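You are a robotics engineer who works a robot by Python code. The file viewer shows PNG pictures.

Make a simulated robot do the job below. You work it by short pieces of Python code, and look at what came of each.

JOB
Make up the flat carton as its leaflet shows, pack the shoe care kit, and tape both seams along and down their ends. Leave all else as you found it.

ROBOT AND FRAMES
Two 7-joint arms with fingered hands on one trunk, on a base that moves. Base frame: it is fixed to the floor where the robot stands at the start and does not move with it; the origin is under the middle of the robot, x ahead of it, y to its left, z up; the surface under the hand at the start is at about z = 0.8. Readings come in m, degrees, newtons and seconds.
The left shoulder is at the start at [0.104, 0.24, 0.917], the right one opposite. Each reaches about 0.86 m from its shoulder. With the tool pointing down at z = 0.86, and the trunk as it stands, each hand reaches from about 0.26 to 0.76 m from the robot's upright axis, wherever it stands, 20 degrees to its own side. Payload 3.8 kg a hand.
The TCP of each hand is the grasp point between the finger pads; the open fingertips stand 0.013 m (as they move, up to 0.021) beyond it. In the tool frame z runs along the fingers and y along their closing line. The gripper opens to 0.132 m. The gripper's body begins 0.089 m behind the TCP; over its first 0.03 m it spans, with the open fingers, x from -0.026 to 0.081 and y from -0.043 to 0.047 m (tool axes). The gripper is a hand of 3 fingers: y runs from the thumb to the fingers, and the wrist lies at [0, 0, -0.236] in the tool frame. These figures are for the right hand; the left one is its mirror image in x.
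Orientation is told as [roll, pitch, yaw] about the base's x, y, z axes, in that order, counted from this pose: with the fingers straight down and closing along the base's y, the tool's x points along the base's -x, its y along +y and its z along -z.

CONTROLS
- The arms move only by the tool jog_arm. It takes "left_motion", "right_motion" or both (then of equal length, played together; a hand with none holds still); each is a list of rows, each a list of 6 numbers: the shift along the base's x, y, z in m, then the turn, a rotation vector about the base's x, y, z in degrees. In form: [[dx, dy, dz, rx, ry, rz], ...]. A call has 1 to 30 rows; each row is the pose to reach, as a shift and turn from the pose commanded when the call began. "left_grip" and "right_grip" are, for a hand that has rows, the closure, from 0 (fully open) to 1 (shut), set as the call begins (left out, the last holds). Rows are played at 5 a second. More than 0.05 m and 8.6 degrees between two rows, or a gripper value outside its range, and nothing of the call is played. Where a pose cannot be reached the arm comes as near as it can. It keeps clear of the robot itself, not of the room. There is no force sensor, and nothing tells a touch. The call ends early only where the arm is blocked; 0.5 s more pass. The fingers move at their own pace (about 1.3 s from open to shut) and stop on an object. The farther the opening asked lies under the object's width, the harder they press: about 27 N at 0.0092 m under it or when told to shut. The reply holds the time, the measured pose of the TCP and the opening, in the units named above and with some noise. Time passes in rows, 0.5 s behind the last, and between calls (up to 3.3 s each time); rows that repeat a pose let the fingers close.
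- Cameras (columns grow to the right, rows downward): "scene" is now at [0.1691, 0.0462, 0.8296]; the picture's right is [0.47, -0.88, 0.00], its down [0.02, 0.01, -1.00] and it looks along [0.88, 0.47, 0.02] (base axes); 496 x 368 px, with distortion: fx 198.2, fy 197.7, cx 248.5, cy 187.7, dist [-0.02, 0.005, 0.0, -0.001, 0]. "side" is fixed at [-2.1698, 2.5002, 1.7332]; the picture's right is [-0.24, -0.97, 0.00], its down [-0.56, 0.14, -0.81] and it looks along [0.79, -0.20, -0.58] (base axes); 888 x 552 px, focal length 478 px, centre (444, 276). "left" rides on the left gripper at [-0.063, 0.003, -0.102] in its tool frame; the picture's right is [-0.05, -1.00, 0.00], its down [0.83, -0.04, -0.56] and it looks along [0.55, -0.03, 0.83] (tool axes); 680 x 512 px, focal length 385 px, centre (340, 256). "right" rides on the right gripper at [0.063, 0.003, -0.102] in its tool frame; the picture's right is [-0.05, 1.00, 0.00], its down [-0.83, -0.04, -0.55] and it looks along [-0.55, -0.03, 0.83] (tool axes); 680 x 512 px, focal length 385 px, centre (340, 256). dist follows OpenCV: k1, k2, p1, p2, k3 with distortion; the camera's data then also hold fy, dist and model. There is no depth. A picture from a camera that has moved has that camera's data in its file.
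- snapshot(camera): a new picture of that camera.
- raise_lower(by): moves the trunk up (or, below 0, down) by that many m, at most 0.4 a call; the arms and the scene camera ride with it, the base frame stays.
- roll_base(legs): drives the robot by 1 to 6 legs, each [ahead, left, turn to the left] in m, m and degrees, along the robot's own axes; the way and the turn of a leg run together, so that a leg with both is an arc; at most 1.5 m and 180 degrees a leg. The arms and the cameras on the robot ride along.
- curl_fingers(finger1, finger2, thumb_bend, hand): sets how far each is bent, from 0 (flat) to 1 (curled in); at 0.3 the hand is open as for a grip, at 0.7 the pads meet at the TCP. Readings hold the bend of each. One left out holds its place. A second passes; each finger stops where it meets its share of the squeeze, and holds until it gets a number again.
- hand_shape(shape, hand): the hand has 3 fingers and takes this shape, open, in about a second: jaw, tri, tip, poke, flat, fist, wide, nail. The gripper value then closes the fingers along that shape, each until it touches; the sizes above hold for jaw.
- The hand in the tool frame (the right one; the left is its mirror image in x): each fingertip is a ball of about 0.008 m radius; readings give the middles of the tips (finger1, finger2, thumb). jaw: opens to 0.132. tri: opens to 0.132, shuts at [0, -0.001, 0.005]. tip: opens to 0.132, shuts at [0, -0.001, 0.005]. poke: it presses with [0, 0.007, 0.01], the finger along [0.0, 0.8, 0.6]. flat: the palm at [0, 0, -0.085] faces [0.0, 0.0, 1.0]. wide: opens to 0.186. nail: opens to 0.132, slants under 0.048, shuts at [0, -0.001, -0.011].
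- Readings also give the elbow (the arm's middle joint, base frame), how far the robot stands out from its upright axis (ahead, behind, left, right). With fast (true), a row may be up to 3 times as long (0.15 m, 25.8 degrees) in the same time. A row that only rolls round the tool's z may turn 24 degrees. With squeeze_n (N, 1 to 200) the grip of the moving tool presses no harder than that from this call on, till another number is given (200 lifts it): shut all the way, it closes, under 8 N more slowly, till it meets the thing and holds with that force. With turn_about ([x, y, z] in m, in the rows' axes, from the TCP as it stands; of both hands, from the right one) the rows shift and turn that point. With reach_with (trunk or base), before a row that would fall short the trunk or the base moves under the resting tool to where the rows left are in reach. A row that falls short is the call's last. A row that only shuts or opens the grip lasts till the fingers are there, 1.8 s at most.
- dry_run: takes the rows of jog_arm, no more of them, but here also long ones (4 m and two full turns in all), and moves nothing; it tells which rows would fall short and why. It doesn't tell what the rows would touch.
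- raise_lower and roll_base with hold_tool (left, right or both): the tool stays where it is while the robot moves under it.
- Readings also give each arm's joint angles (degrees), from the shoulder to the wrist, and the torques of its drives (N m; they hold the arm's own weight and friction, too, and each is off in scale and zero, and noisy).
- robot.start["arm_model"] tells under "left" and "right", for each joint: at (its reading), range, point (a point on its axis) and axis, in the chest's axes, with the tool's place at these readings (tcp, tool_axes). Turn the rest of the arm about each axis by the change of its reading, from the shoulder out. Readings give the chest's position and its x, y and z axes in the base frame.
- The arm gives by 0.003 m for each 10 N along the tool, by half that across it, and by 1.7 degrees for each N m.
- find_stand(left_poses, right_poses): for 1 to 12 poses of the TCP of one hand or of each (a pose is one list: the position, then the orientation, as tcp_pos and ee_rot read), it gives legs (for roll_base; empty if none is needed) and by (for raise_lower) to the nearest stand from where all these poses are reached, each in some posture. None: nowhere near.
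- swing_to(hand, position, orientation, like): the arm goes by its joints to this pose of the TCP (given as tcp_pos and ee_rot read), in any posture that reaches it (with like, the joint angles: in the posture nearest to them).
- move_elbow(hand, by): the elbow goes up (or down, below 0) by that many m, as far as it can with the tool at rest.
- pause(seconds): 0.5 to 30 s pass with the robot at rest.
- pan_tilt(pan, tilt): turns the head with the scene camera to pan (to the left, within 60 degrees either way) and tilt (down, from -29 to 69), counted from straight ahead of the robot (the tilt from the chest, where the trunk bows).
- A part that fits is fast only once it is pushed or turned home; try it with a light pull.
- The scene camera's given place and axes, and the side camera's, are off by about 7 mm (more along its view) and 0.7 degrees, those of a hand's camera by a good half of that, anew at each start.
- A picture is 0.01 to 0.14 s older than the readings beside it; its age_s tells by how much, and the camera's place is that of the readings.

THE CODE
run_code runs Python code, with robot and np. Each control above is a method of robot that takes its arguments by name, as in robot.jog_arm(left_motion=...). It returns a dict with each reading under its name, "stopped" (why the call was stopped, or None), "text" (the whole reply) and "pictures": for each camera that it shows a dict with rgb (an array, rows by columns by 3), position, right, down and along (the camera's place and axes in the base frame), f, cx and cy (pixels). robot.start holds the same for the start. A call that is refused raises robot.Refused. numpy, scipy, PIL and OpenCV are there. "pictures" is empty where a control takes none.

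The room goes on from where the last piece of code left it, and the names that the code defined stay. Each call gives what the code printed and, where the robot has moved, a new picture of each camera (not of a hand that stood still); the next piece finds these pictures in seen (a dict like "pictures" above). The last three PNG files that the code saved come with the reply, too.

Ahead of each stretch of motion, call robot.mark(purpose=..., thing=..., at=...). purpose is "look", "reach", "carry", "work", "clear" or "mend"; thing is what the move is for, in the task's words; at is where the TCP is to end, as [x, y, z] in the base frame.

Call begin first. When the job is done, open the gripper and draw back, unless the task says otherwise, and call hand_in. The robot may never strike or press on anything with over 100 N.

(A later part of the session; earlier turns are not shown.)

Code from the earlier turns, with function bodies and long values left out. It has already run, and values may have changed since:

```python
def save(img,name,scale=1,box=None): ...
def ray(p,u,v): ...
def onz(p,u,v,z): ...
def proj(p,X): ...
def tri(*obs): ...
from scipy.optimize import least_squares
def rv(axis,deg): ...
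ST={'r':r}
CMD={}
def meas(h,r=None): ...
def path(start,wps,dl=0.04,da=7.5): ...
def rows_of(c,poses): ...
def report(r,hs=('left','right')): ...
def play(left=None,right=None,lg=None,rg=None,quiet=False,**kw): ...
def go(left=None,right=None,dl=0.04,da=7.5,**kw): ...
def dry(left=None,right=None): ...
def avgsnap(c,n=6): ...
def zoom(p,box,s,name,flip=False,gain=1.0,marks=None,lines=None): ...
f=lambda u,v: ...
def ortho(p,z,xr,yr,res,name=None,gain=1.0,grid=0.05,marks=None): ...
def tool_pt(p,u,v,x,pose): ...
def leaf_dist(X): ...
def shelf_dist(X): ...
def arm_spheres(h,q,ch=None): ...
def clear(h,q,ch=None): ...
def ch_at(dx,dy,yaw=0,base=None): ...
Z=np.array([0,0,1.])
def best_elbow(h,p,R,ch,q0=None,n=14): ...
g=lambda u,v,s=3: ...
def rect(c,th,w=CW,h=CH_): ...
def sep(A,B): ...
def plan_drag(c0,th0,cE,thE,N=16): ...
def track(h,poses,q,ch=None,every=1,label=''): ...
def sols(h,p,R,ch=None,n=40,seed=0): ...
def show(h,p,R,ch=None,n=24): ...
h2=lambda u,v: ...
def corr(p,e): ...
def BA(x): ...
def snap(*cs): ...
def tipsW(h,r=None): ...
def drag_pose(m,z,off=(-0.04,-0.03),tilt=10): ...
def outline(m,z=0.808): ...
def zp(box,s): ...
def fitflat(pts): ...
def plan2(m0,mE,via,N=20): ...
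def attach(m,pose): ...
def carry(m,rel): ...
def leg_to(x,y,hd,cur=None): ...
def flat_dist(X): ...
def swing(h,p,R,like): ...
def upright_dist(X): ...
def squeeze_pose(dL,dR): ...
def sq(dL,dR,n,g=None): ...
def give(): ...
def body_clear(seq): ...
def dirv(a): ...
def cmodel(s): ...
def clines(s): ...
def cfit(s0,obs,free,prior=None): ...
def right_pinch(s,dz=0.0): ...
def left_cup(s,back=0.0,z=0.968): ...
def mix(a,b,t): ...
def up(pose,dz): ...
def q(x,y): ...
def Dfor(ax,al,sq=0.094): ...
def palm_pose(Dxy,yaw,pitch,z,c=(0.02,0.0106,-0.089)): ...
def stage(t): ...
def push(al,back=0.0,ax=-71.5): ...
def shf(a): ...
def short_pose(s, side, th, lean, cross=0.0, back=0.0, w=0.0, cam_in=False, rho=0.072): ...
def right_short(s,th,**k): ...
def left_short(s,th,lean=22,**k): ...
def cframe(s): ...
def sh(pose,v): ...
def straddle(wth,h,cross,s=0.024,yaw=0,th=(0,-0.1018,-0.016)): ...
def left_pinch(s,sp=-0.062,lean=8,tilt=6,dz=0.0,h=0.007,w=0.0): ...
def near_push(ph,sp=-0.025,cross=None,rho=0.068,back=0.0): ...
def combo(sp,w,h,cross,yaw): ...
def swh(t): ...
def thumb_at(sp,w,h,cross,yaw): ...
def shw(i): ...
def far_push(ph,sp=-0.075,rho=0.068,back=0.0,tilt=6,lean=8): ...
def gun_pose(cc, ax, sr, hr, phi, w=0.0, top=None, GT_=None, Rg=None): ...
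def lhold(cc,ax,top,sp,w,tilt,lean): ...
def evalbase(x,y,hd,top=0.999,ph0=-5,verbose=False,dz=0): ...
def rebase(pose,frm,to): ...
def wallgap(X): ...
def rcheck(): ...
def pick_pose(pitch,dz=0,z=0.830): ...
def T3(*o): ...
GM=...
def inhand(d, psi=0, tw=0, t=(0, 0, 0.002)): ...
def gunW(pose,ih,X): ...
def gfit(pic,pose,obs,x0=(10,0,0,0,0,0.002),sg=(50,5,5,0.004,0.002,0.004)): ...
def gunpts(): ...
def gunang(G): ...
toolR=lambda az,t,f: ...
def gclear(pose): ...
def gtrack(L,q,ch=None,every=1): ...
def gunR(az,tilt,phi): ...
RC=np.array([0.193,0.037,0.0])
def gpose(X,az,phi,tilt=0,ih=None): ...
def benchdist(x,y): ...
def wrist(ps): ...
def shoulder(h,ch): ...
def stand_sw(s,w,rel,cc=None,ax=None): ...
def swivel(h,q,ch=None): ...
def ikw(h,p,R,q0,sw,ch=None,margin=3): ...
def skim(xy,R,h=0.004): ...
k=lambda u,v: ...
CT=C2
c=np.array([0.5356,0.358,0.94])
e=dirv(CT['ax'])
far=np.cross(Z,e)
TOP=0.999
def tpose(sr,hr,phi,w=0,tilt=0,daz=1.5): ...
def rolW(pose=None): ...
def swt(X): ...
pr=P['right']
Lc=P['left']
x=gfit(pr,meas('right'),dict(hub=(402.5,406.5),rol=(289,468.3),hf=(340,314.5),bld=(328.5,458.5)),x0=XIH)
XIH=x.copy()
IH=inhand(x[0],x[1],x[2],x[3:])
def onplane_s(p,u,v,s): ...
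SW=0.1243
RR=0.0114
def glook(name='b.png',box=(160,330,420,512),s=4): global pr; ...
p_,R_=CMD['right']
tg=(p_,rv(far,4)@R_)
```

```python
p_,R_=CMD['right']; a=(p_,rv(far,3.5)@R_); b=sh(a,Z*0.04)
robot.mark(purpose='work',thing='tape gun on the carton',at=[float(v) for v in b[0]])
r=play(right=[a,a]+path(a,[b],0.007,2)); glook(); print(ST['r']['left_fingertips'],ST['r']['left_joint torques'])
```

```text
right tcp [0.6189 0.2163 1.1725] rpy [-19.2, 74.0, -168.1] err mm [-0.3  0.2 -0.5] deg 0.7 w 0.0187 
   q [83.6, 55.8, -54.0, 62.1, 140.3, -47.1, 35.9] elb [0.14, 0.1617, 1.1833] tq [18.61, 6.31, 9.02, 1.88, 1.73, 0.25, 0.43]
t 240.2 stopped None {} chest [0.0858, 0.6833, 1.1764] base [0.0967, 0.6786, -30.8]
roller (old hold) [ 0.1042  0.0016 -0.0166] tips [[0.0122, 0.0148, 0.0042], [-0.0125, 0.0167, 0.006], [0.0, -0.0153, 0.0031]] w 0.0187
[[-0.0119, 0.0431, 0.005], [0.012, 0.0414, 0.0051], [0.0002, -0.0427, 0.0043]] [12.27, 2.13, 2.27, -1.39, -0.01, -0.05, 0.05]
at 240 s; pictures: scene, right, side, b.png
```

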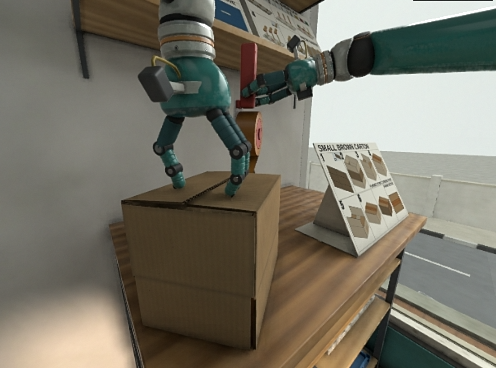

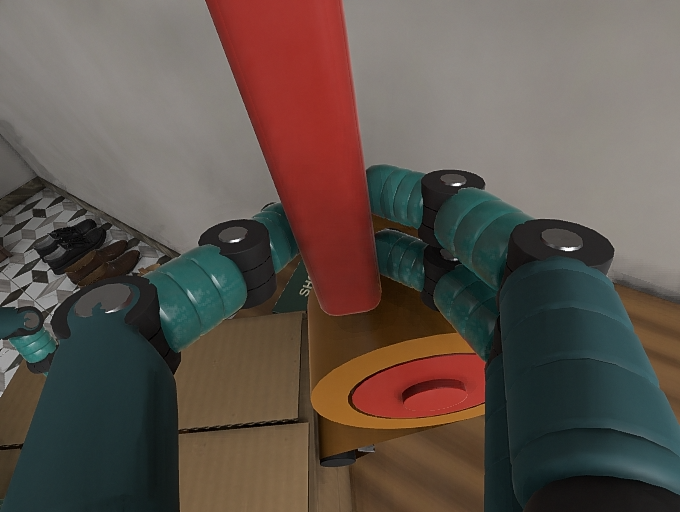

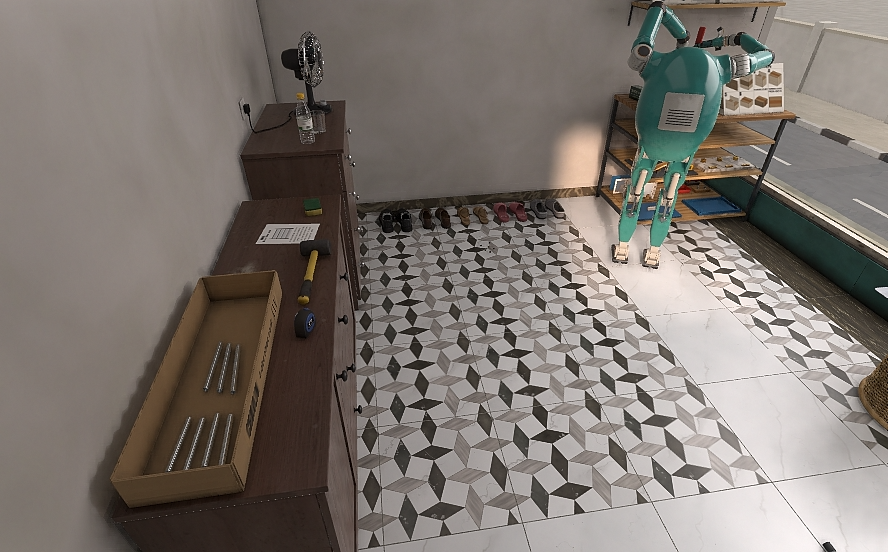

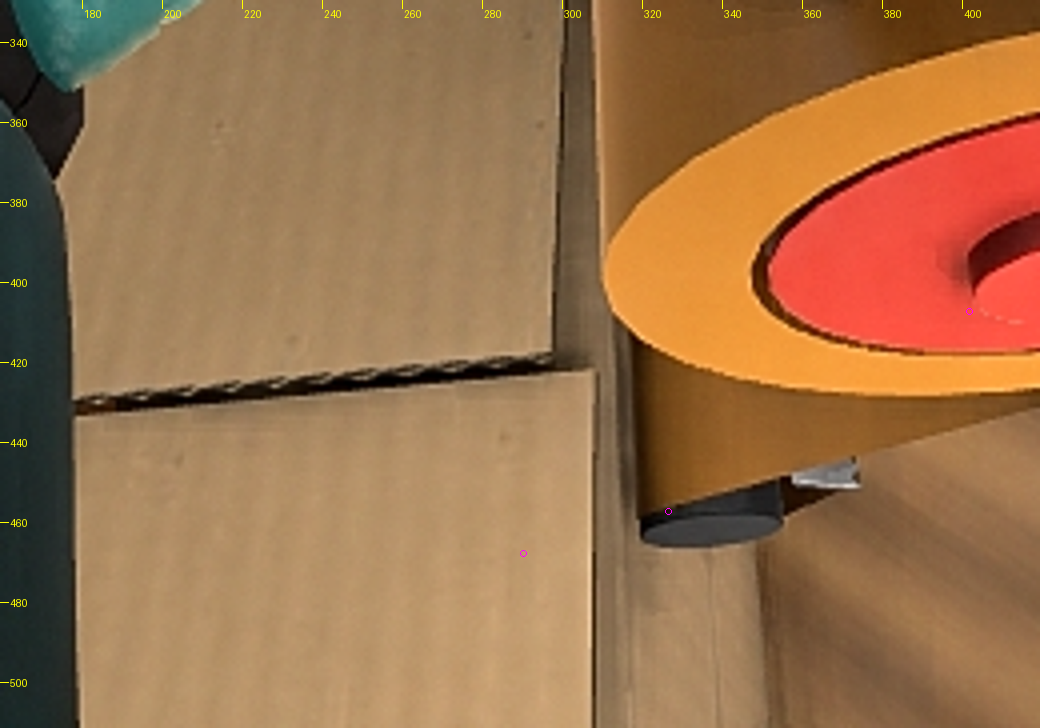

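```python
X0=XIH.copy()   # unloaded hold
def gmeas(obs,x0=None):
    x=gfit(pr,meas('right'),obs,x0=X0 if x0 is None else x0,sg=(20,20,4,0.003,0.002,0.003)); ih=inhand(x[0],x[1],x[2],x[3:])
    print('roller',swt(gunW(meas('right'),ih,RC)[0]),'az,tilt,phi',gunang(meas('right')[1]@ih[1]),'grip',swt(meas('right')[0])); return x
x=gmeas(dict(hub=(432,395.5),rol=(337,461.5),hf=(348,313),bld=(374,451)))
for uv in [(318,510),(314,340)]: print('crease',swt(onz(pr,*uv,0.996)))
print('near flap corner',swt(onz(pr,308,422,1.0)),'far flap corner',swt(onz(pr,297.5,417.5,1.002)))
```

```text
[16.2995 -8.164   5.5597  0.0001 -0.002   0.0072] res [-0.   0.6  1.8  0.8  0.3 -0.3 -2.  -1. ]
roller [ 0.1356  0.0041 -0.0228] az,tilt,phi [35.9 -0.9  3.1] grip [ 0.1643 -0.0039  0.1735]
crease [ 0.1267 -0.05   -0.003 ]
crease [ 0.1235  0.062  -0.003 ]
near flap corner [ 0.1207 -0.0007  0.001 ] far flap corner [0.1139 0.0021 0.003 ]
at 240 s; pictures: none, as the robot has not moved
```

```python
def tp(sr,hr,phi,psi,w=0.002,daz=1.5,xx=None):
    xx=XN if xx is None else xx
    return gpose(np.r_[c[:2],TOP]+e*sr+far*w+Z*hr,CT['ax']+90+daz,phi,0,ih=inhand(xx[0],psi,xx[2],xx[3:]))
XN=np.array([15.8,0,5.2,0,-0.001,0.007])
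print(np.round(tp(0.1356,-0.0228,3.1,-8.2,0.004,4)[0]-CMD['right'][0],4))
L=[tp(0.1356,-0.014,2.5,-8.2,0.003,3.5),tp(0.1356,-0.005,2,-8.2,0.003,3.5),tp(0.1345,0.001,1,-7.5,0.003,3),tp(0.131,0.005,0,-6,0.002,2.5),tp(0.126,0.0075,-2,-4,0.002,2),tp(0.119,0.008,-4,-2,0.002,1.5),tp(0.111,0.008,-6,-1,0.002,1),tp(0.102,0.0075,-7,0,0.002,0.5),tp(0.093,0.0075,-8,0,0.002,0),tp(0.085,0.0075,-8,0,0.002,0)]
print([swt(p) for p,R in L]); d=dry(right=L); print(d[:30])
if d.startswith('every'):
    robot.mark(purpose='work',thing='tape gun on the carton',at=[float(v) for v in L[-1][0]])
    r=play(right=L); glook(box=(240,330,500,512)); print(ST['r']['left_fingertips'],ST['r']['left_joint torques'])
    Lc=snap('left')['left']; zoom(Lc,(180,260,500,512),3,'a.png',gain=1.5)
```

```text
[ 0.0016  0.0029 -0.0003]
[array([ 0.1651, -0.002 ,  0.1822]), array([ 0.1668, -0.0019,  0.1909]), array([ 0.169 , -0.002 ,  0.1964]), array([ 0.1688, -0.0032,  0.1998]), array([ 0.1705, -0.0033,  0.2009]), array([ 0.1701, -0.0035,  0.1998]), array([ 0.1687, -0.0038,  0.1979]), array([ 0.1629, -0.0043,  0.1964]), array([ 0.1571, -0.0048,  0.1953]), array([ 0.1491, -0.0048,  0.1953])]
every row is in reach
right fi
right tcp [0.6098 0.2293 1.1944] rpy [-27.2, 71.6, -179.6] err mm [-0.3  0.6  0.1] deg 0.4 w 0.0187 
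   q [86.0, 60.6, -57.2, 71.3, 136.7, -41.0, 48.8] elb [0.1201, 0.1603, 1.2039] tq [16.48, 6.53, 9.22, -0.05, 0.68, 0.98, -0.15]
t 242.7 stopped None {} chest [0.0856, 0.6833, 1.1763] base [0.0967, 0.6786, -30.8]
roller (old hold) [0.0783 0.0014 0.0087] tips [[0.0124, 0.0165, 0.0052], [-0.0117, 0.0158, 0.0052], [0.0, -0.0153, 0.0031]] w 0.0187
[[-0.0118, 0.0408, 0.0049], [0.012, 0.0414, 0.0051], [0.0003, -0.0426, 0.0039]] [13.97, 2.15, 1.47, -1.51, -0.35, 0.33, 0.0]
at 243 s; pictures: scene, right, side, b.png, a.png
```

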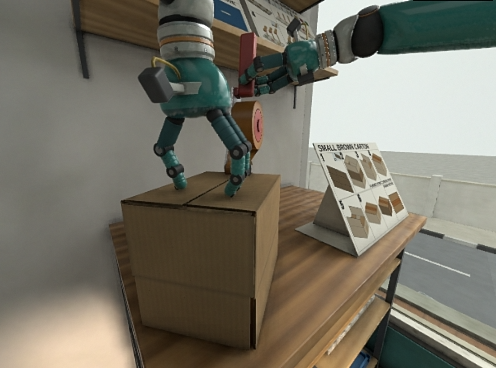

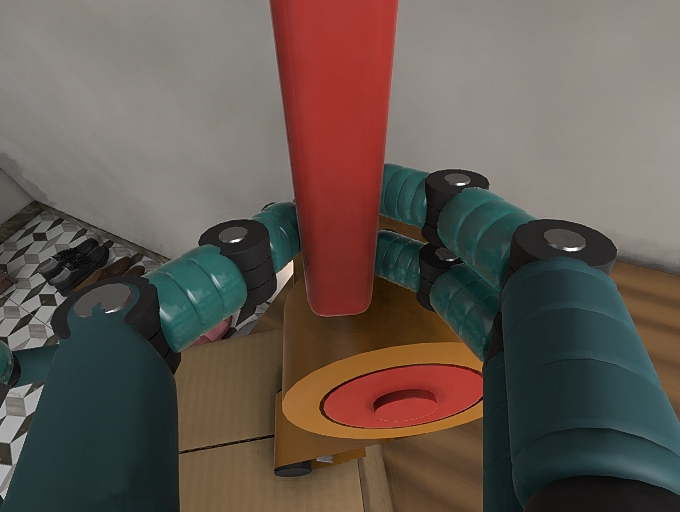

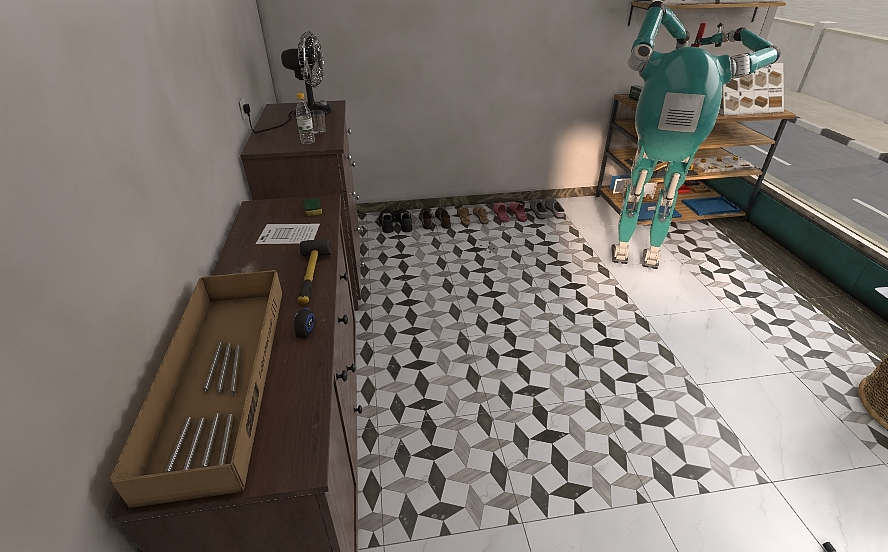

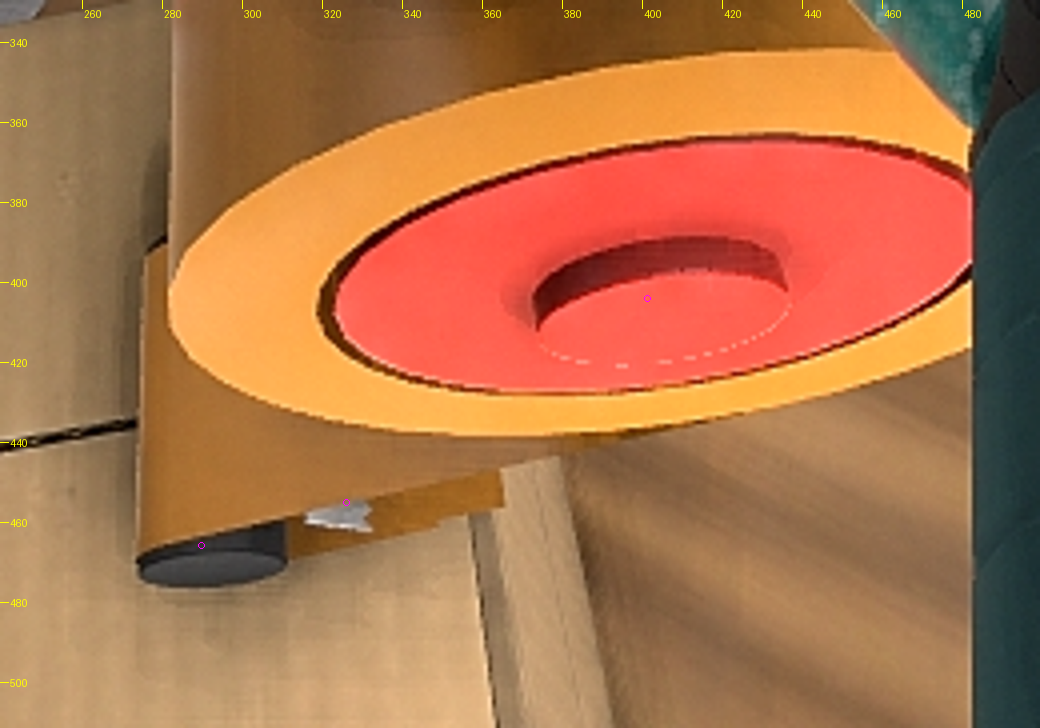

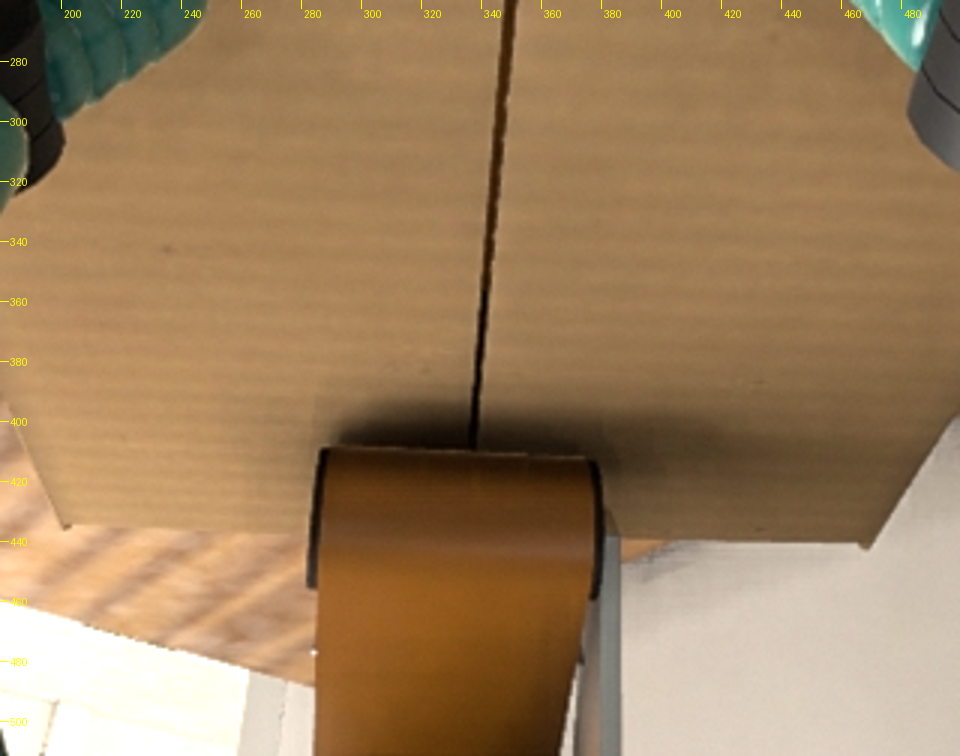

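```python
x=gmeas(dict(hub=(405,408.5),rol=(292.7,471.3),hf=(341,315.5),bld=(332,462)))
for uv in [(337.5,408),(350,260)]: print('seam',swt(onz(Lc,*uv,1.0)))
print('tape at roller',swt(onz(Lc,288,412,1.011)),swt(onz(Lc,377,415,1.011)))
XN=np.array([x[0],0,x[2],x[3],x[4],x[5]])
L=path(CMD['right'],[tp(0.02,0.0075,-8,0,0.003,0)],0.013,3)
robot.mark(purpose='work',thing='tape gun on the carton',at=[float(v) for v in L[-1][0]])
r=play(right=L); glook(box=(240,330,500,512)); print(ST['r']['left_fingertips'],ST['r']['left_joint torques'])
Lc=snap('left')['left']; save(Lc,'a.png',1.5)
```

```text
[14.2209  0.8722  3.9886 -0.0018  0.0002  0.0069] res [ 0.3  0.3  1.3  0.6 -0.1 -0.2 -1.5 -0.7]
roller [ 0.0809 -0.0025  0.0073] az,tilt,phi [30.7  1.6 -9.3] grip [ 0.1485 -0.0048  0.1954]
seam [0.074  0.0015 0.001 ]
seam [-0.0396  0.0014  0.001 ]
tape at roller [ 0.0588 -0.0245  0.012 ] [0.0576 0.0216 0.012 ]
right tcp [0.5775 0.2859 1.1959] rpy [-29.7, 73.4, 179.2] err mm [ 0.7  0.5 -0.1] deg 0.3 w 0.0183 
   q [84.6, 67.6, -60.1, 90.0, 134.7, -29.3, 56.4] elb [0.0829, 0.1466, 1.2152] tq [15.52, 5.91, 9.86, -0.84, 0.49, 1.17, -0.13]
t 245.0 stopped None {} chest [0.0849, 0.6846, 1.1772] base [0.0967, 0.6786, -30.8]
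roller (old hold) [0.014  0.0086 0.0102] tips [[0.0124, 0.0165, 0.0052], [-0.0122, 0.016, 0.0043], [0.0, -0.0153, 0.0031]] w 0.0183
[[-0.0118, 0.0408, 0.0049], [0.012, 0.0414, 0.0051], [-0.0009, -0.0425, 0.0041]] [12.9, 2.39, 2.09, -2.21, -0.16, -0.06, -0.04]
at 245 s; pictures: scene, right, side, b.png, a.png
```

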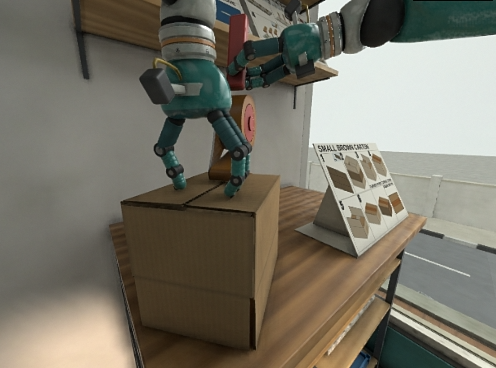

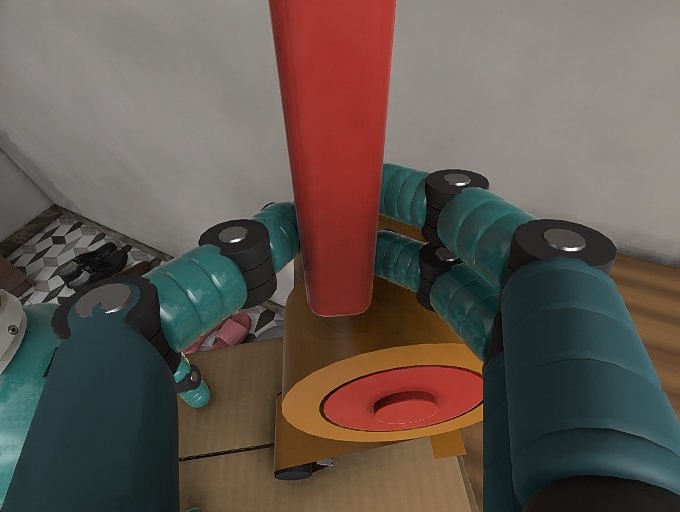

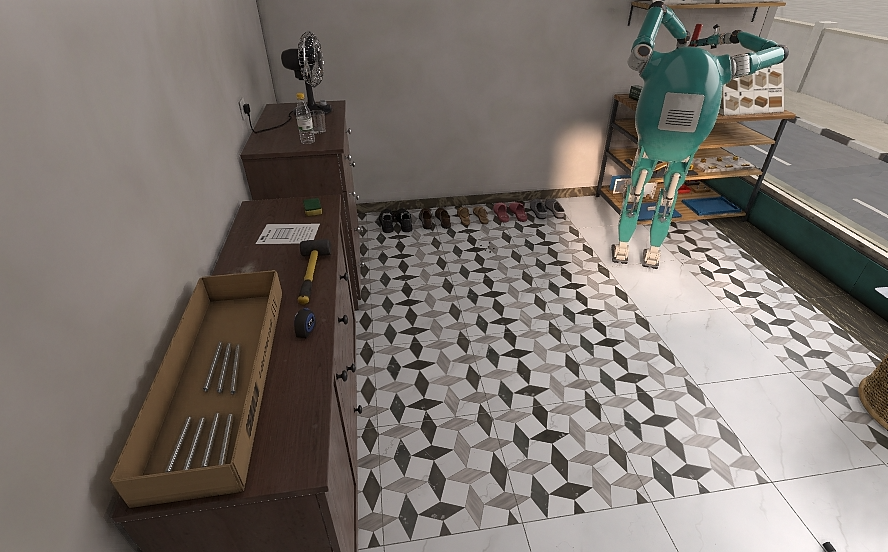

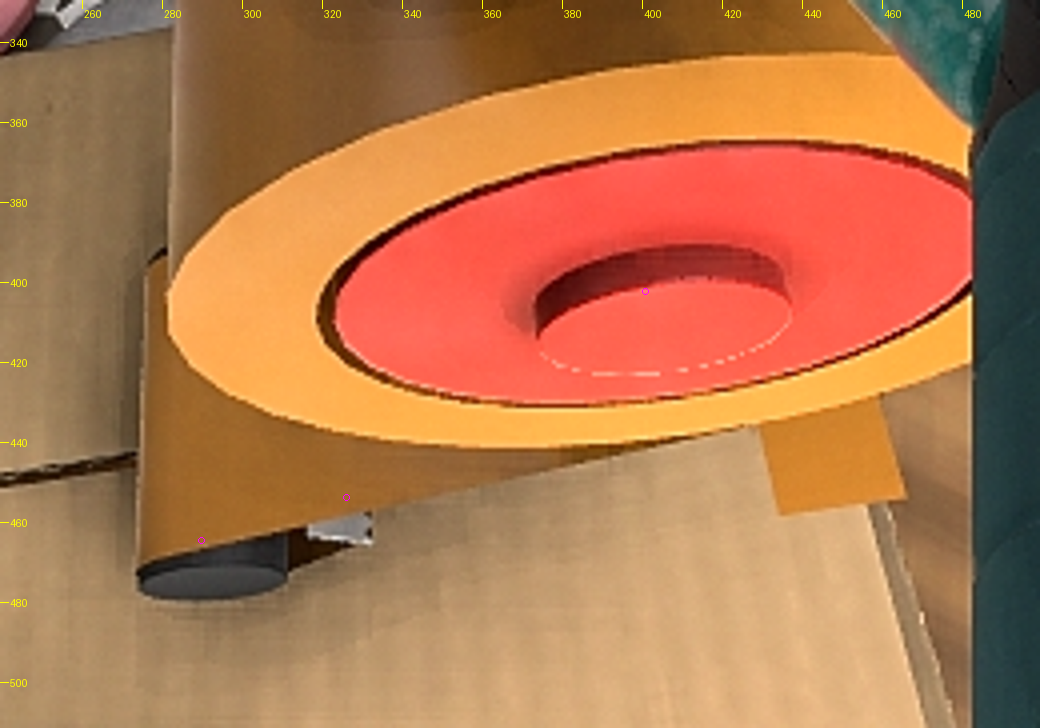

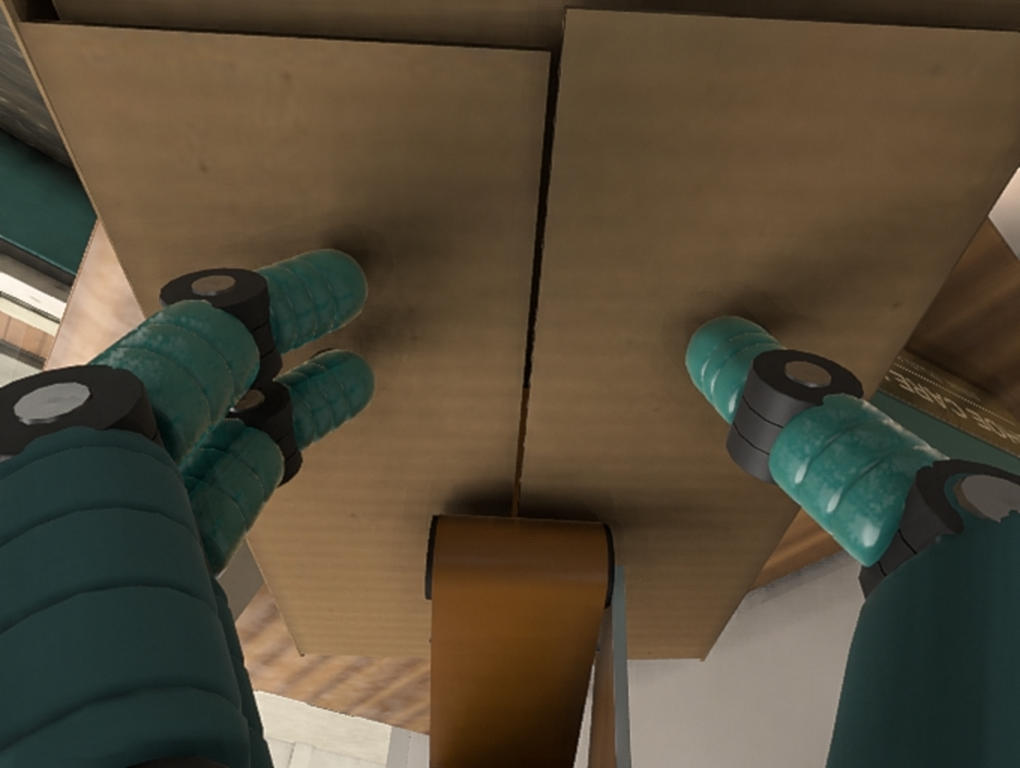

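```python
S_=snap('scene')['scene']
for uv in [(434.3,458.3),(465.7,454),(429.5,436),(459,429)]: print('strip',swt(onz(pr,*uv,1.0)))
zoom(Lc,(260,320,440,440),6,'a.png',gain=1.6); zoom(S_,(190,130,270,200),12,'s.png',gain=1.7)
X,er=tri((pr,292.7,474.7),(Lc,286.5,371)); print(swt(X),er)
print(swt(onz(pr,240,450,1.0)),swt(onz(pr,273,444,1.0)))
```

```text
strip [ 0.1089 -0.023   0.001 ]
strip [ 0.1291 -0.0231  0.001 ]
strip [ 0.109  -0.0093  0.001 ]
strip [ 0.1293 -0.0076  0.001 ]
[ 0.0176 -0.0228  0.014 ] [0.001, 0.001]
[-0.0255  0.0001  0.001 ] [-0.0008  0.0008  0.001 ]
at 245 s; pictures: a.png, s.png
```

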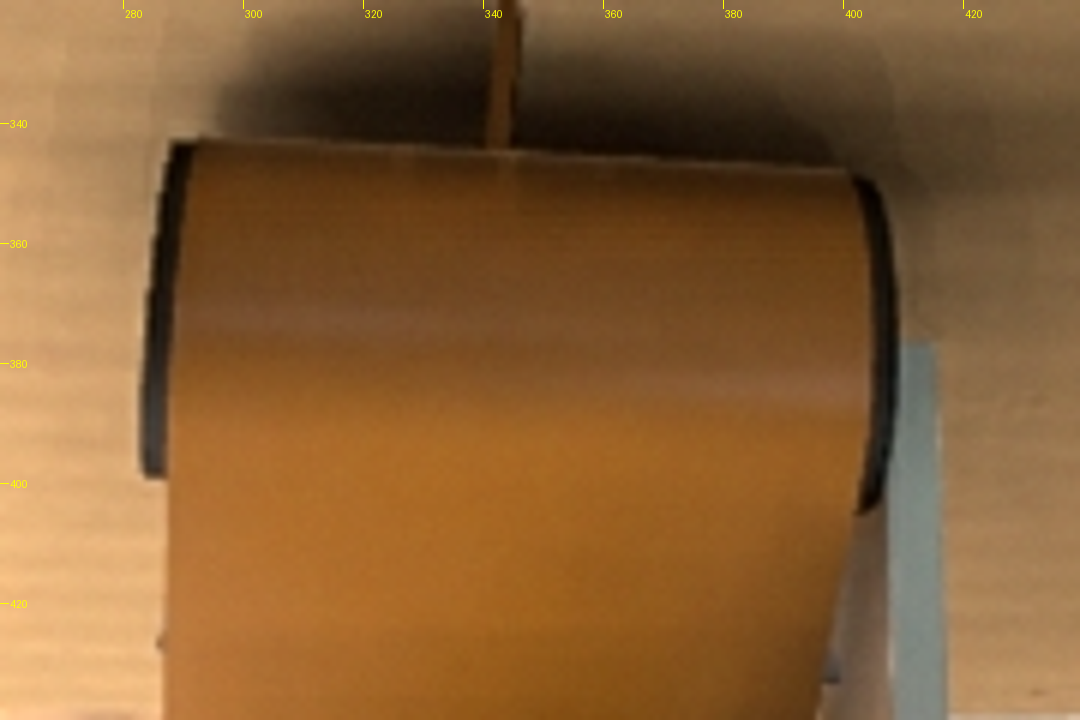

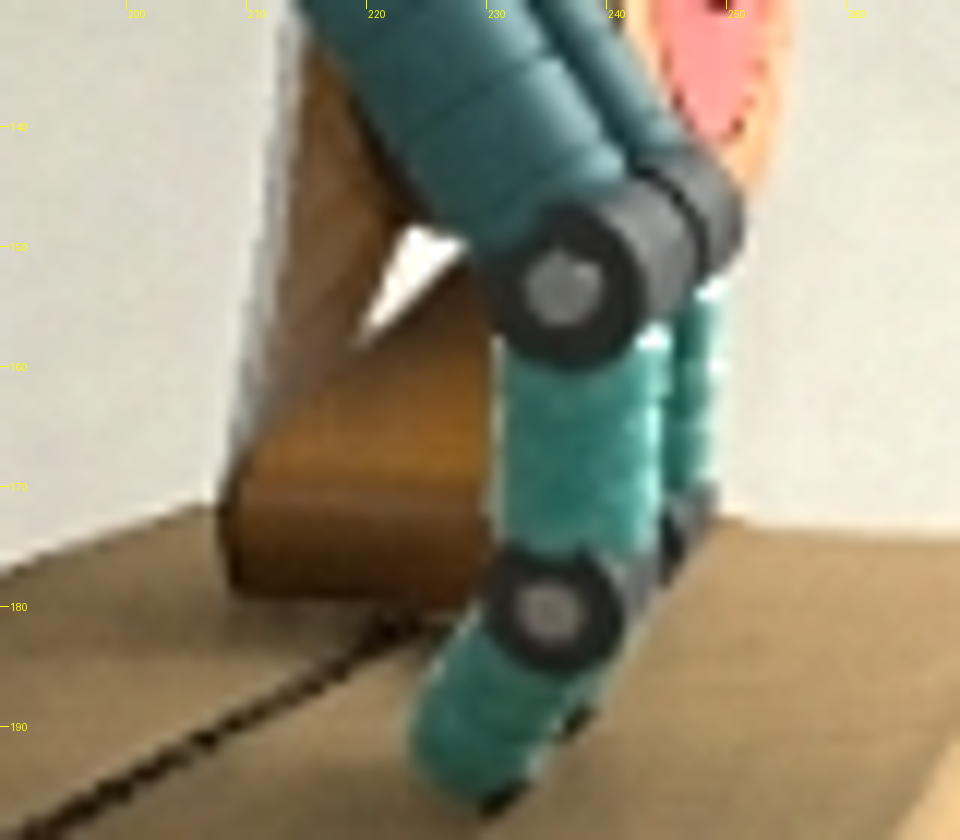

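```python
GM['rol'][0]=0.188; GM['bld'][0]=0.171; RC=np.array([0.188,0.037,0.0])
def gfit2(obs,x0,sg=(20,20,4,0.003,0.002,0.003)):
    pose=meas('right'); x0=np.array(x0,float); sg=np.array(sg,float)
    def F(z):
        x=x0+z*sg; ih=inhand(x[0],x[1],x[2],x[3:])
        return np.r_[np.concatenate([proj(p,gunW(pose,ih,GM[k]))-np.array(uv) for p,k,uv in obs]),z]
    o=least_squares(F,np.zeros(6)); x=x0+o.x*sg; ih=inhand(x[0],x[1],x[2],x[3:]); print(np.round(x,4),'res',np.round(o.fun[:-6],1),'roller',swt(gunW(pose,ih,RC)[0]),gunang(pose[1]@ih[1])); return x
x=gfit2([(pr,'hub',(405.5,410.5)),(pr,'rol',(292.7,474.7)),(pr,'hf',(341,316)),(pr,'bld',(332,465)),(Lc,'rol',(286.5,371))],XN)
XN=x.copy(); X0=x.copy(); IH=inhand(x[0],x[1],x[2],x[3:]); PSI0=x[1]
L=path(CMD['right'],[tp(0.05,0.03,-6,PSI0,0.002,1),tp(0.14,0.03,-3,PSI0,0.002,2),tp(0.165,0.0,0,PSI0,0.002,3),tp(0.16,-0.062,0,PSI0,0.002,3.5)],0.03,4)
d=dry(right=L); print(d[:30],len(L))
if d.startswith('every'):
    robot.mark(purpose='mend',thing='tape gun on the carton',at=[float(v) for v in L[-1][0]])
    r=play(right=L); glook()
```

```text
[13.325   0.5684  2.9965 -0.0019  0.0004  0.0065] res [ 0.5  1.   1.2 -1.5 -0.2 -0.5 -1.  -2.4 -2.5 -1. ] roller [0.0184 0.002  0.0133] [31.   0.7 -8.8]
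every row is in reach
right fi 9
right tcp [0.6387 0.1885 1.1284] rpy [2.0, 76.5, -145.6] err mm [ 0.9 -1.6  0.1] deg 0.2 w 0.0179 
   q [80.3, 47.0, -47.5, 46.4, 139.5, -54.6, 19.1] elb [0.1711, 0.1861, 1.1522] tq [20.18, 7.76, 7.68, 2.51, 1.45, 0.68, -0.14]
t 247.4 stopped None {} chest [0.0851, 0.6844, 1.177] base [0.0967, 0.6786, -30.8]
roller (old hold) [ 0.1615  0.0013 -0.0619] tips [[0.0124, 0.0165, 0.0052], [-0.0122, 0.016, 0.0043], [-0.0003, -0.0174, 0.0029]] w 0.0179
at 247 s; pictures: scene, right, side, b.png
```

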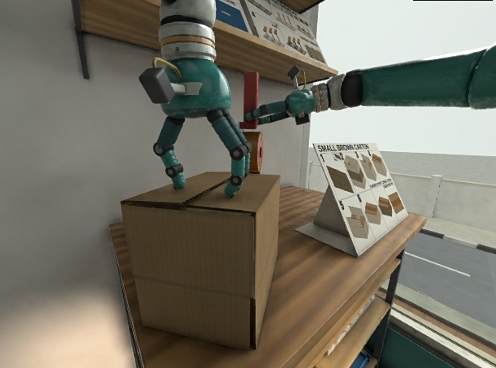

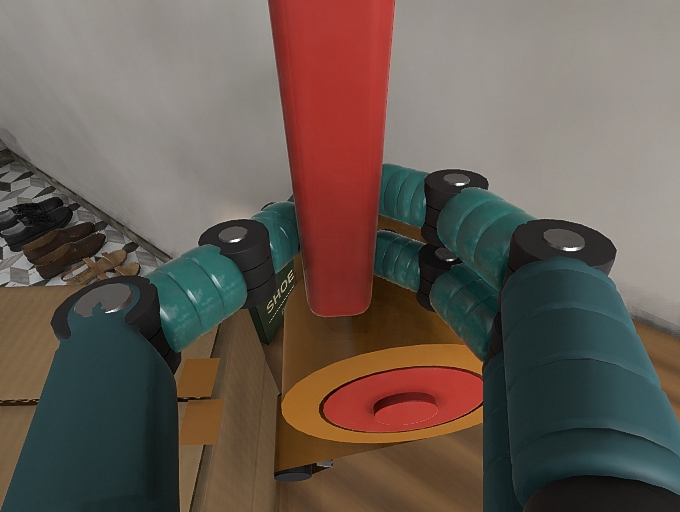

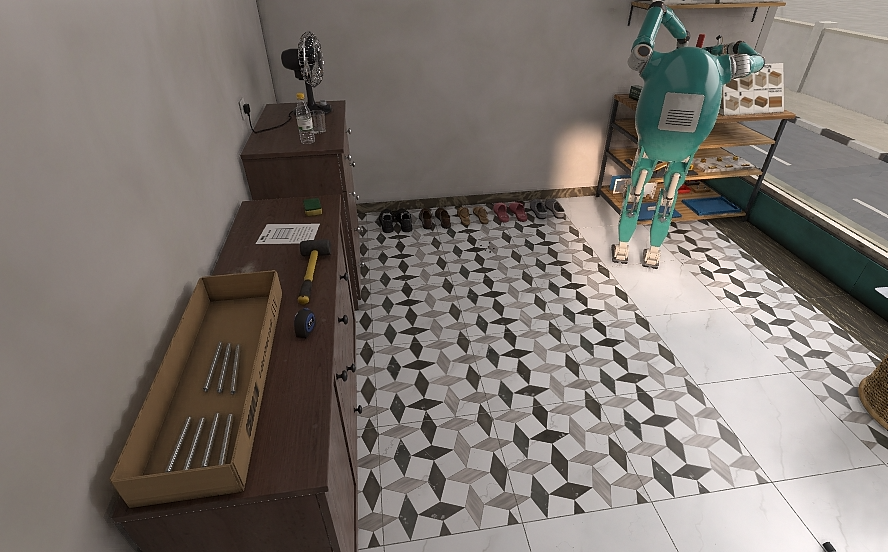

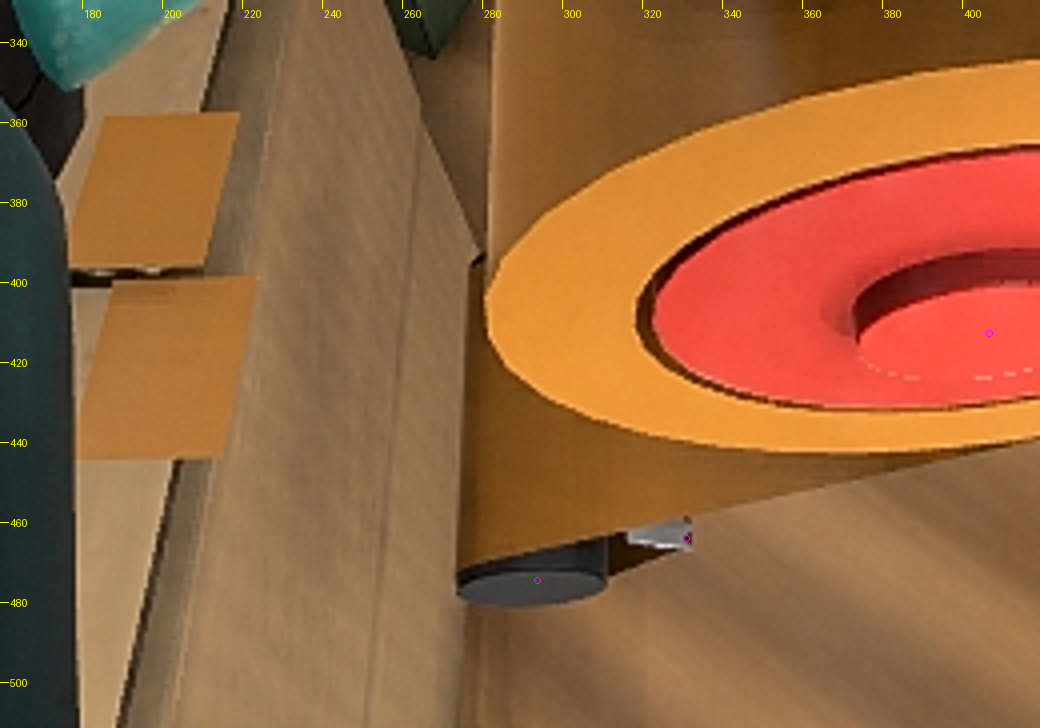

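```python
for uv in [(185,358),(219,357),(210,395),(223.5,398),(215,443.5),(187,399)]: print('patch',swt(onz(pr,*uv,1.0)))
for uv in [(231,335),(203,510)]: print('crease',swt(onz(pr,*uv,0.996)))
a=tp(0.1357,-0.056,-11,-3,0.002,3); b=tp(0.1357,-0.056,-11,-10,0.002,3); b2=tp(0.1357,-0.042,-11,-10,0.002,3)
L=path(CMD['right'],[a],0.008,3)+path(a,[b],0.008,2.5)+path(b,[b2],0.007,3)
d=dry(right=L); print(d[:200]); gtrack(L[-1:],ST['r']['right_joint angles'])
if d.startswith('every'):
    robot.mark(purpose='mend',thing='tape gun on the carton',at=[float(v) for v in L[-1][0]])
    r=play(right=L); glook(box=(240,330,500,512))
```

```text
patch [0.0996 0.0267 0.001 ]
patch [0.1207 0.027  0.001 ]
patch [0.1205 0.0031 0.001 ]
patch [0.1288 0.0013 0.001 ]
patch [ 0.1292 -0.0231  0.001 ]
patch [0.1078 0.001  0.001 ]
crease [ 0.1237  0.0447 -0.003 ]
crease [ 0.1286 -0.0521 -0.003 ]
every row is in reach
right fingertips at the last pose, as now bent (base frame): [[0.662, 0.168, 1.143], [0.652, 0.172, 1.121], [0.64, 0.195, 1.144]]
0 [0.645 0.181 1.138] [ 89.  38. -48.  20. 143. -71.  31.] 0.0 0.0 {'leaf': 0.062, 'shelf': 0.168, 'table': 0.313} elb [0.22 0.22 1.18] {'z': np.float64(0.159), 'leaf': 0.141, 'shelf': 0.119, 'win': np.float64(0.568)}
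right tcp [0.6473 0.1788 1.1389] rpy [-56.9, 65.9, 157.1] err mm [ 1.8 -1.9  1.1] deg 1.0 w 0.0178 
   q [89.5, 37.3, -47.6, 18.8, 141.9, -70.9, 29.5] elb [0.2257, 0.2271, 1.1821] tq [20.27, 6.5, 4.58, 3.01, 2.01, -0.41, 0.42]
t 250.1 stopped None {} chest [0.0852, 0.6841, 1.1769] base [0.0967, 0.6785, -30.8]
roller (old hold) [ 0.1097  0.0035 -0.0264] tips [[0.012, 0.0142, 0.0051], [-0.0122, 0.0169, 0.0048], [0.0002, -0.0171, 0.004]] w 0.0178
at 250 s; pictures: scene, right, side, b.png
```

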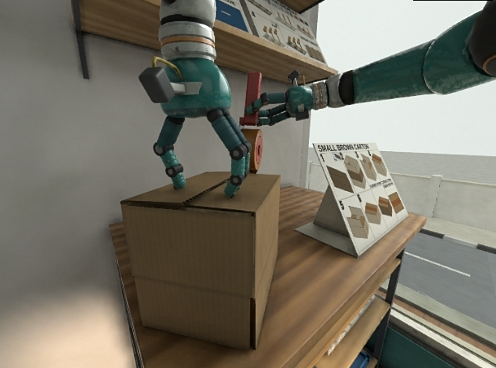

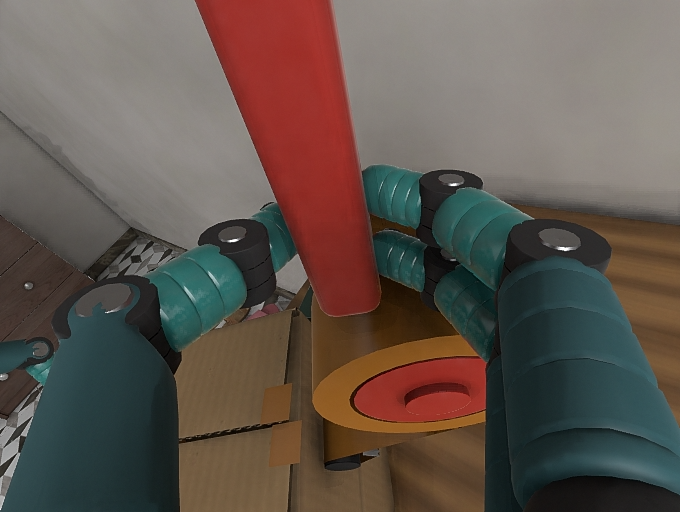

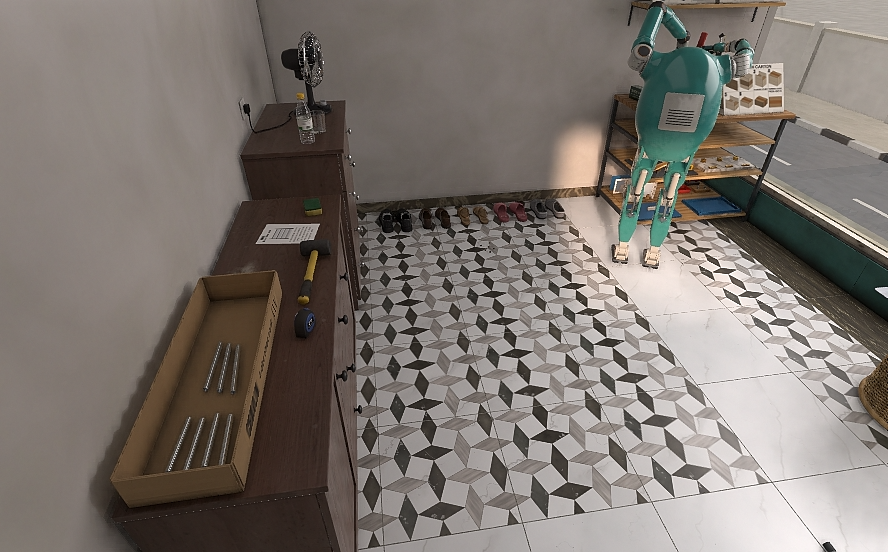

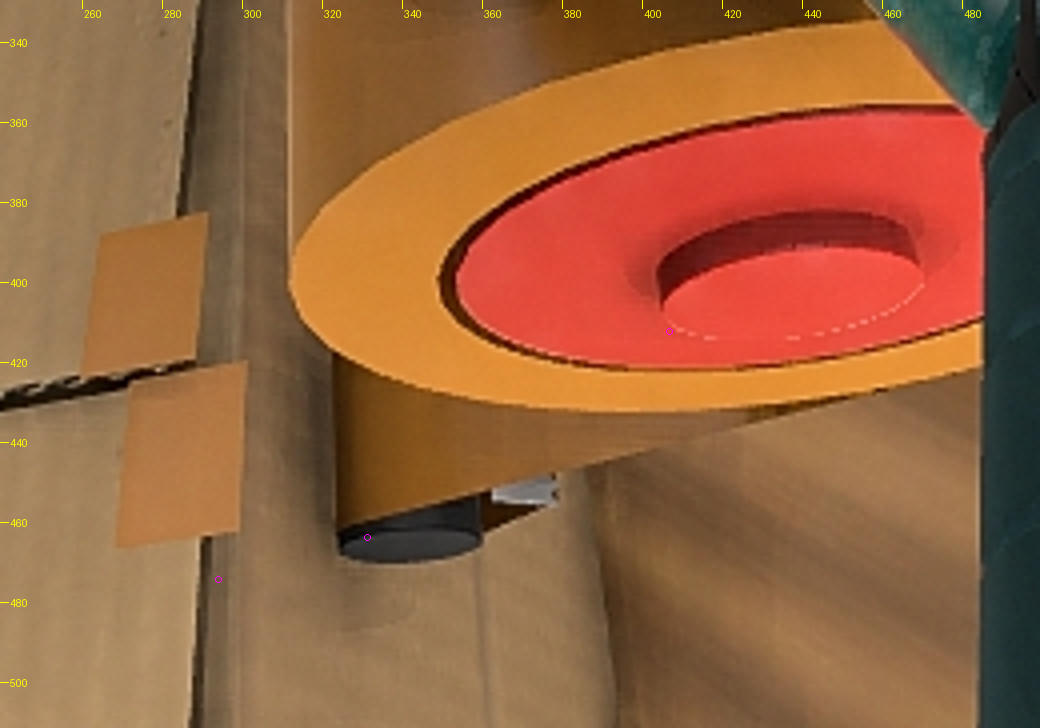

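```python
L=path(CMD['right'],[tp(0.139,-0.015,-9,-1,0.002,2.5),tp(0.135,0.014,-9,0,0.002,2),tp(0.12,0.02,-10,0,0.002,1),tp(0.103,0.0135,-11,0,0.002,0)],0.012,3.5)
d=dry(right=L); print(d[:20])
if d.startswith('every'):
    robot.mark(purpose='mend',thing='tape gun on the carton',at=[float(v) for v in L[-1][0]])
    r=play(right=L); glook(box=(240,330,500,512)); Lc=snap('left')['left']; zoom(Lc,(260,380,440,500),6,'a.png',gain=1.6)
```

```text
every row is in reac
right tcp [0.6241 0.207  1.1942] rpy [-39.1, 72.5, 171.2] err mm [-0.5 -0.1  0.8] deg 0.3 w 0.0186 
   q [82.6, 52.0, -45.4, 56.9, 133.5, -52.1, 43.6] elb [0.153, 0.172, 1.1791] tq [18.14, 7.47, 7.98, 1.88, 1.03, 0.97, -0.13]
t 253.4 stopped None {} chest [0.0847, 0.6844, 1.1774] base [0.0967, 0.6785, -30.8]
roller (old hold) [0.1012 0.0018 0.015 ] tips [[0.013, 0.016, 0.0053], [-0.012, 0.0163, 0.0044], [0.0, -0.0157, 0.0028]] w 0.0186
at 253 s; pictures: scene, right, left, side, b.png, a.png
```

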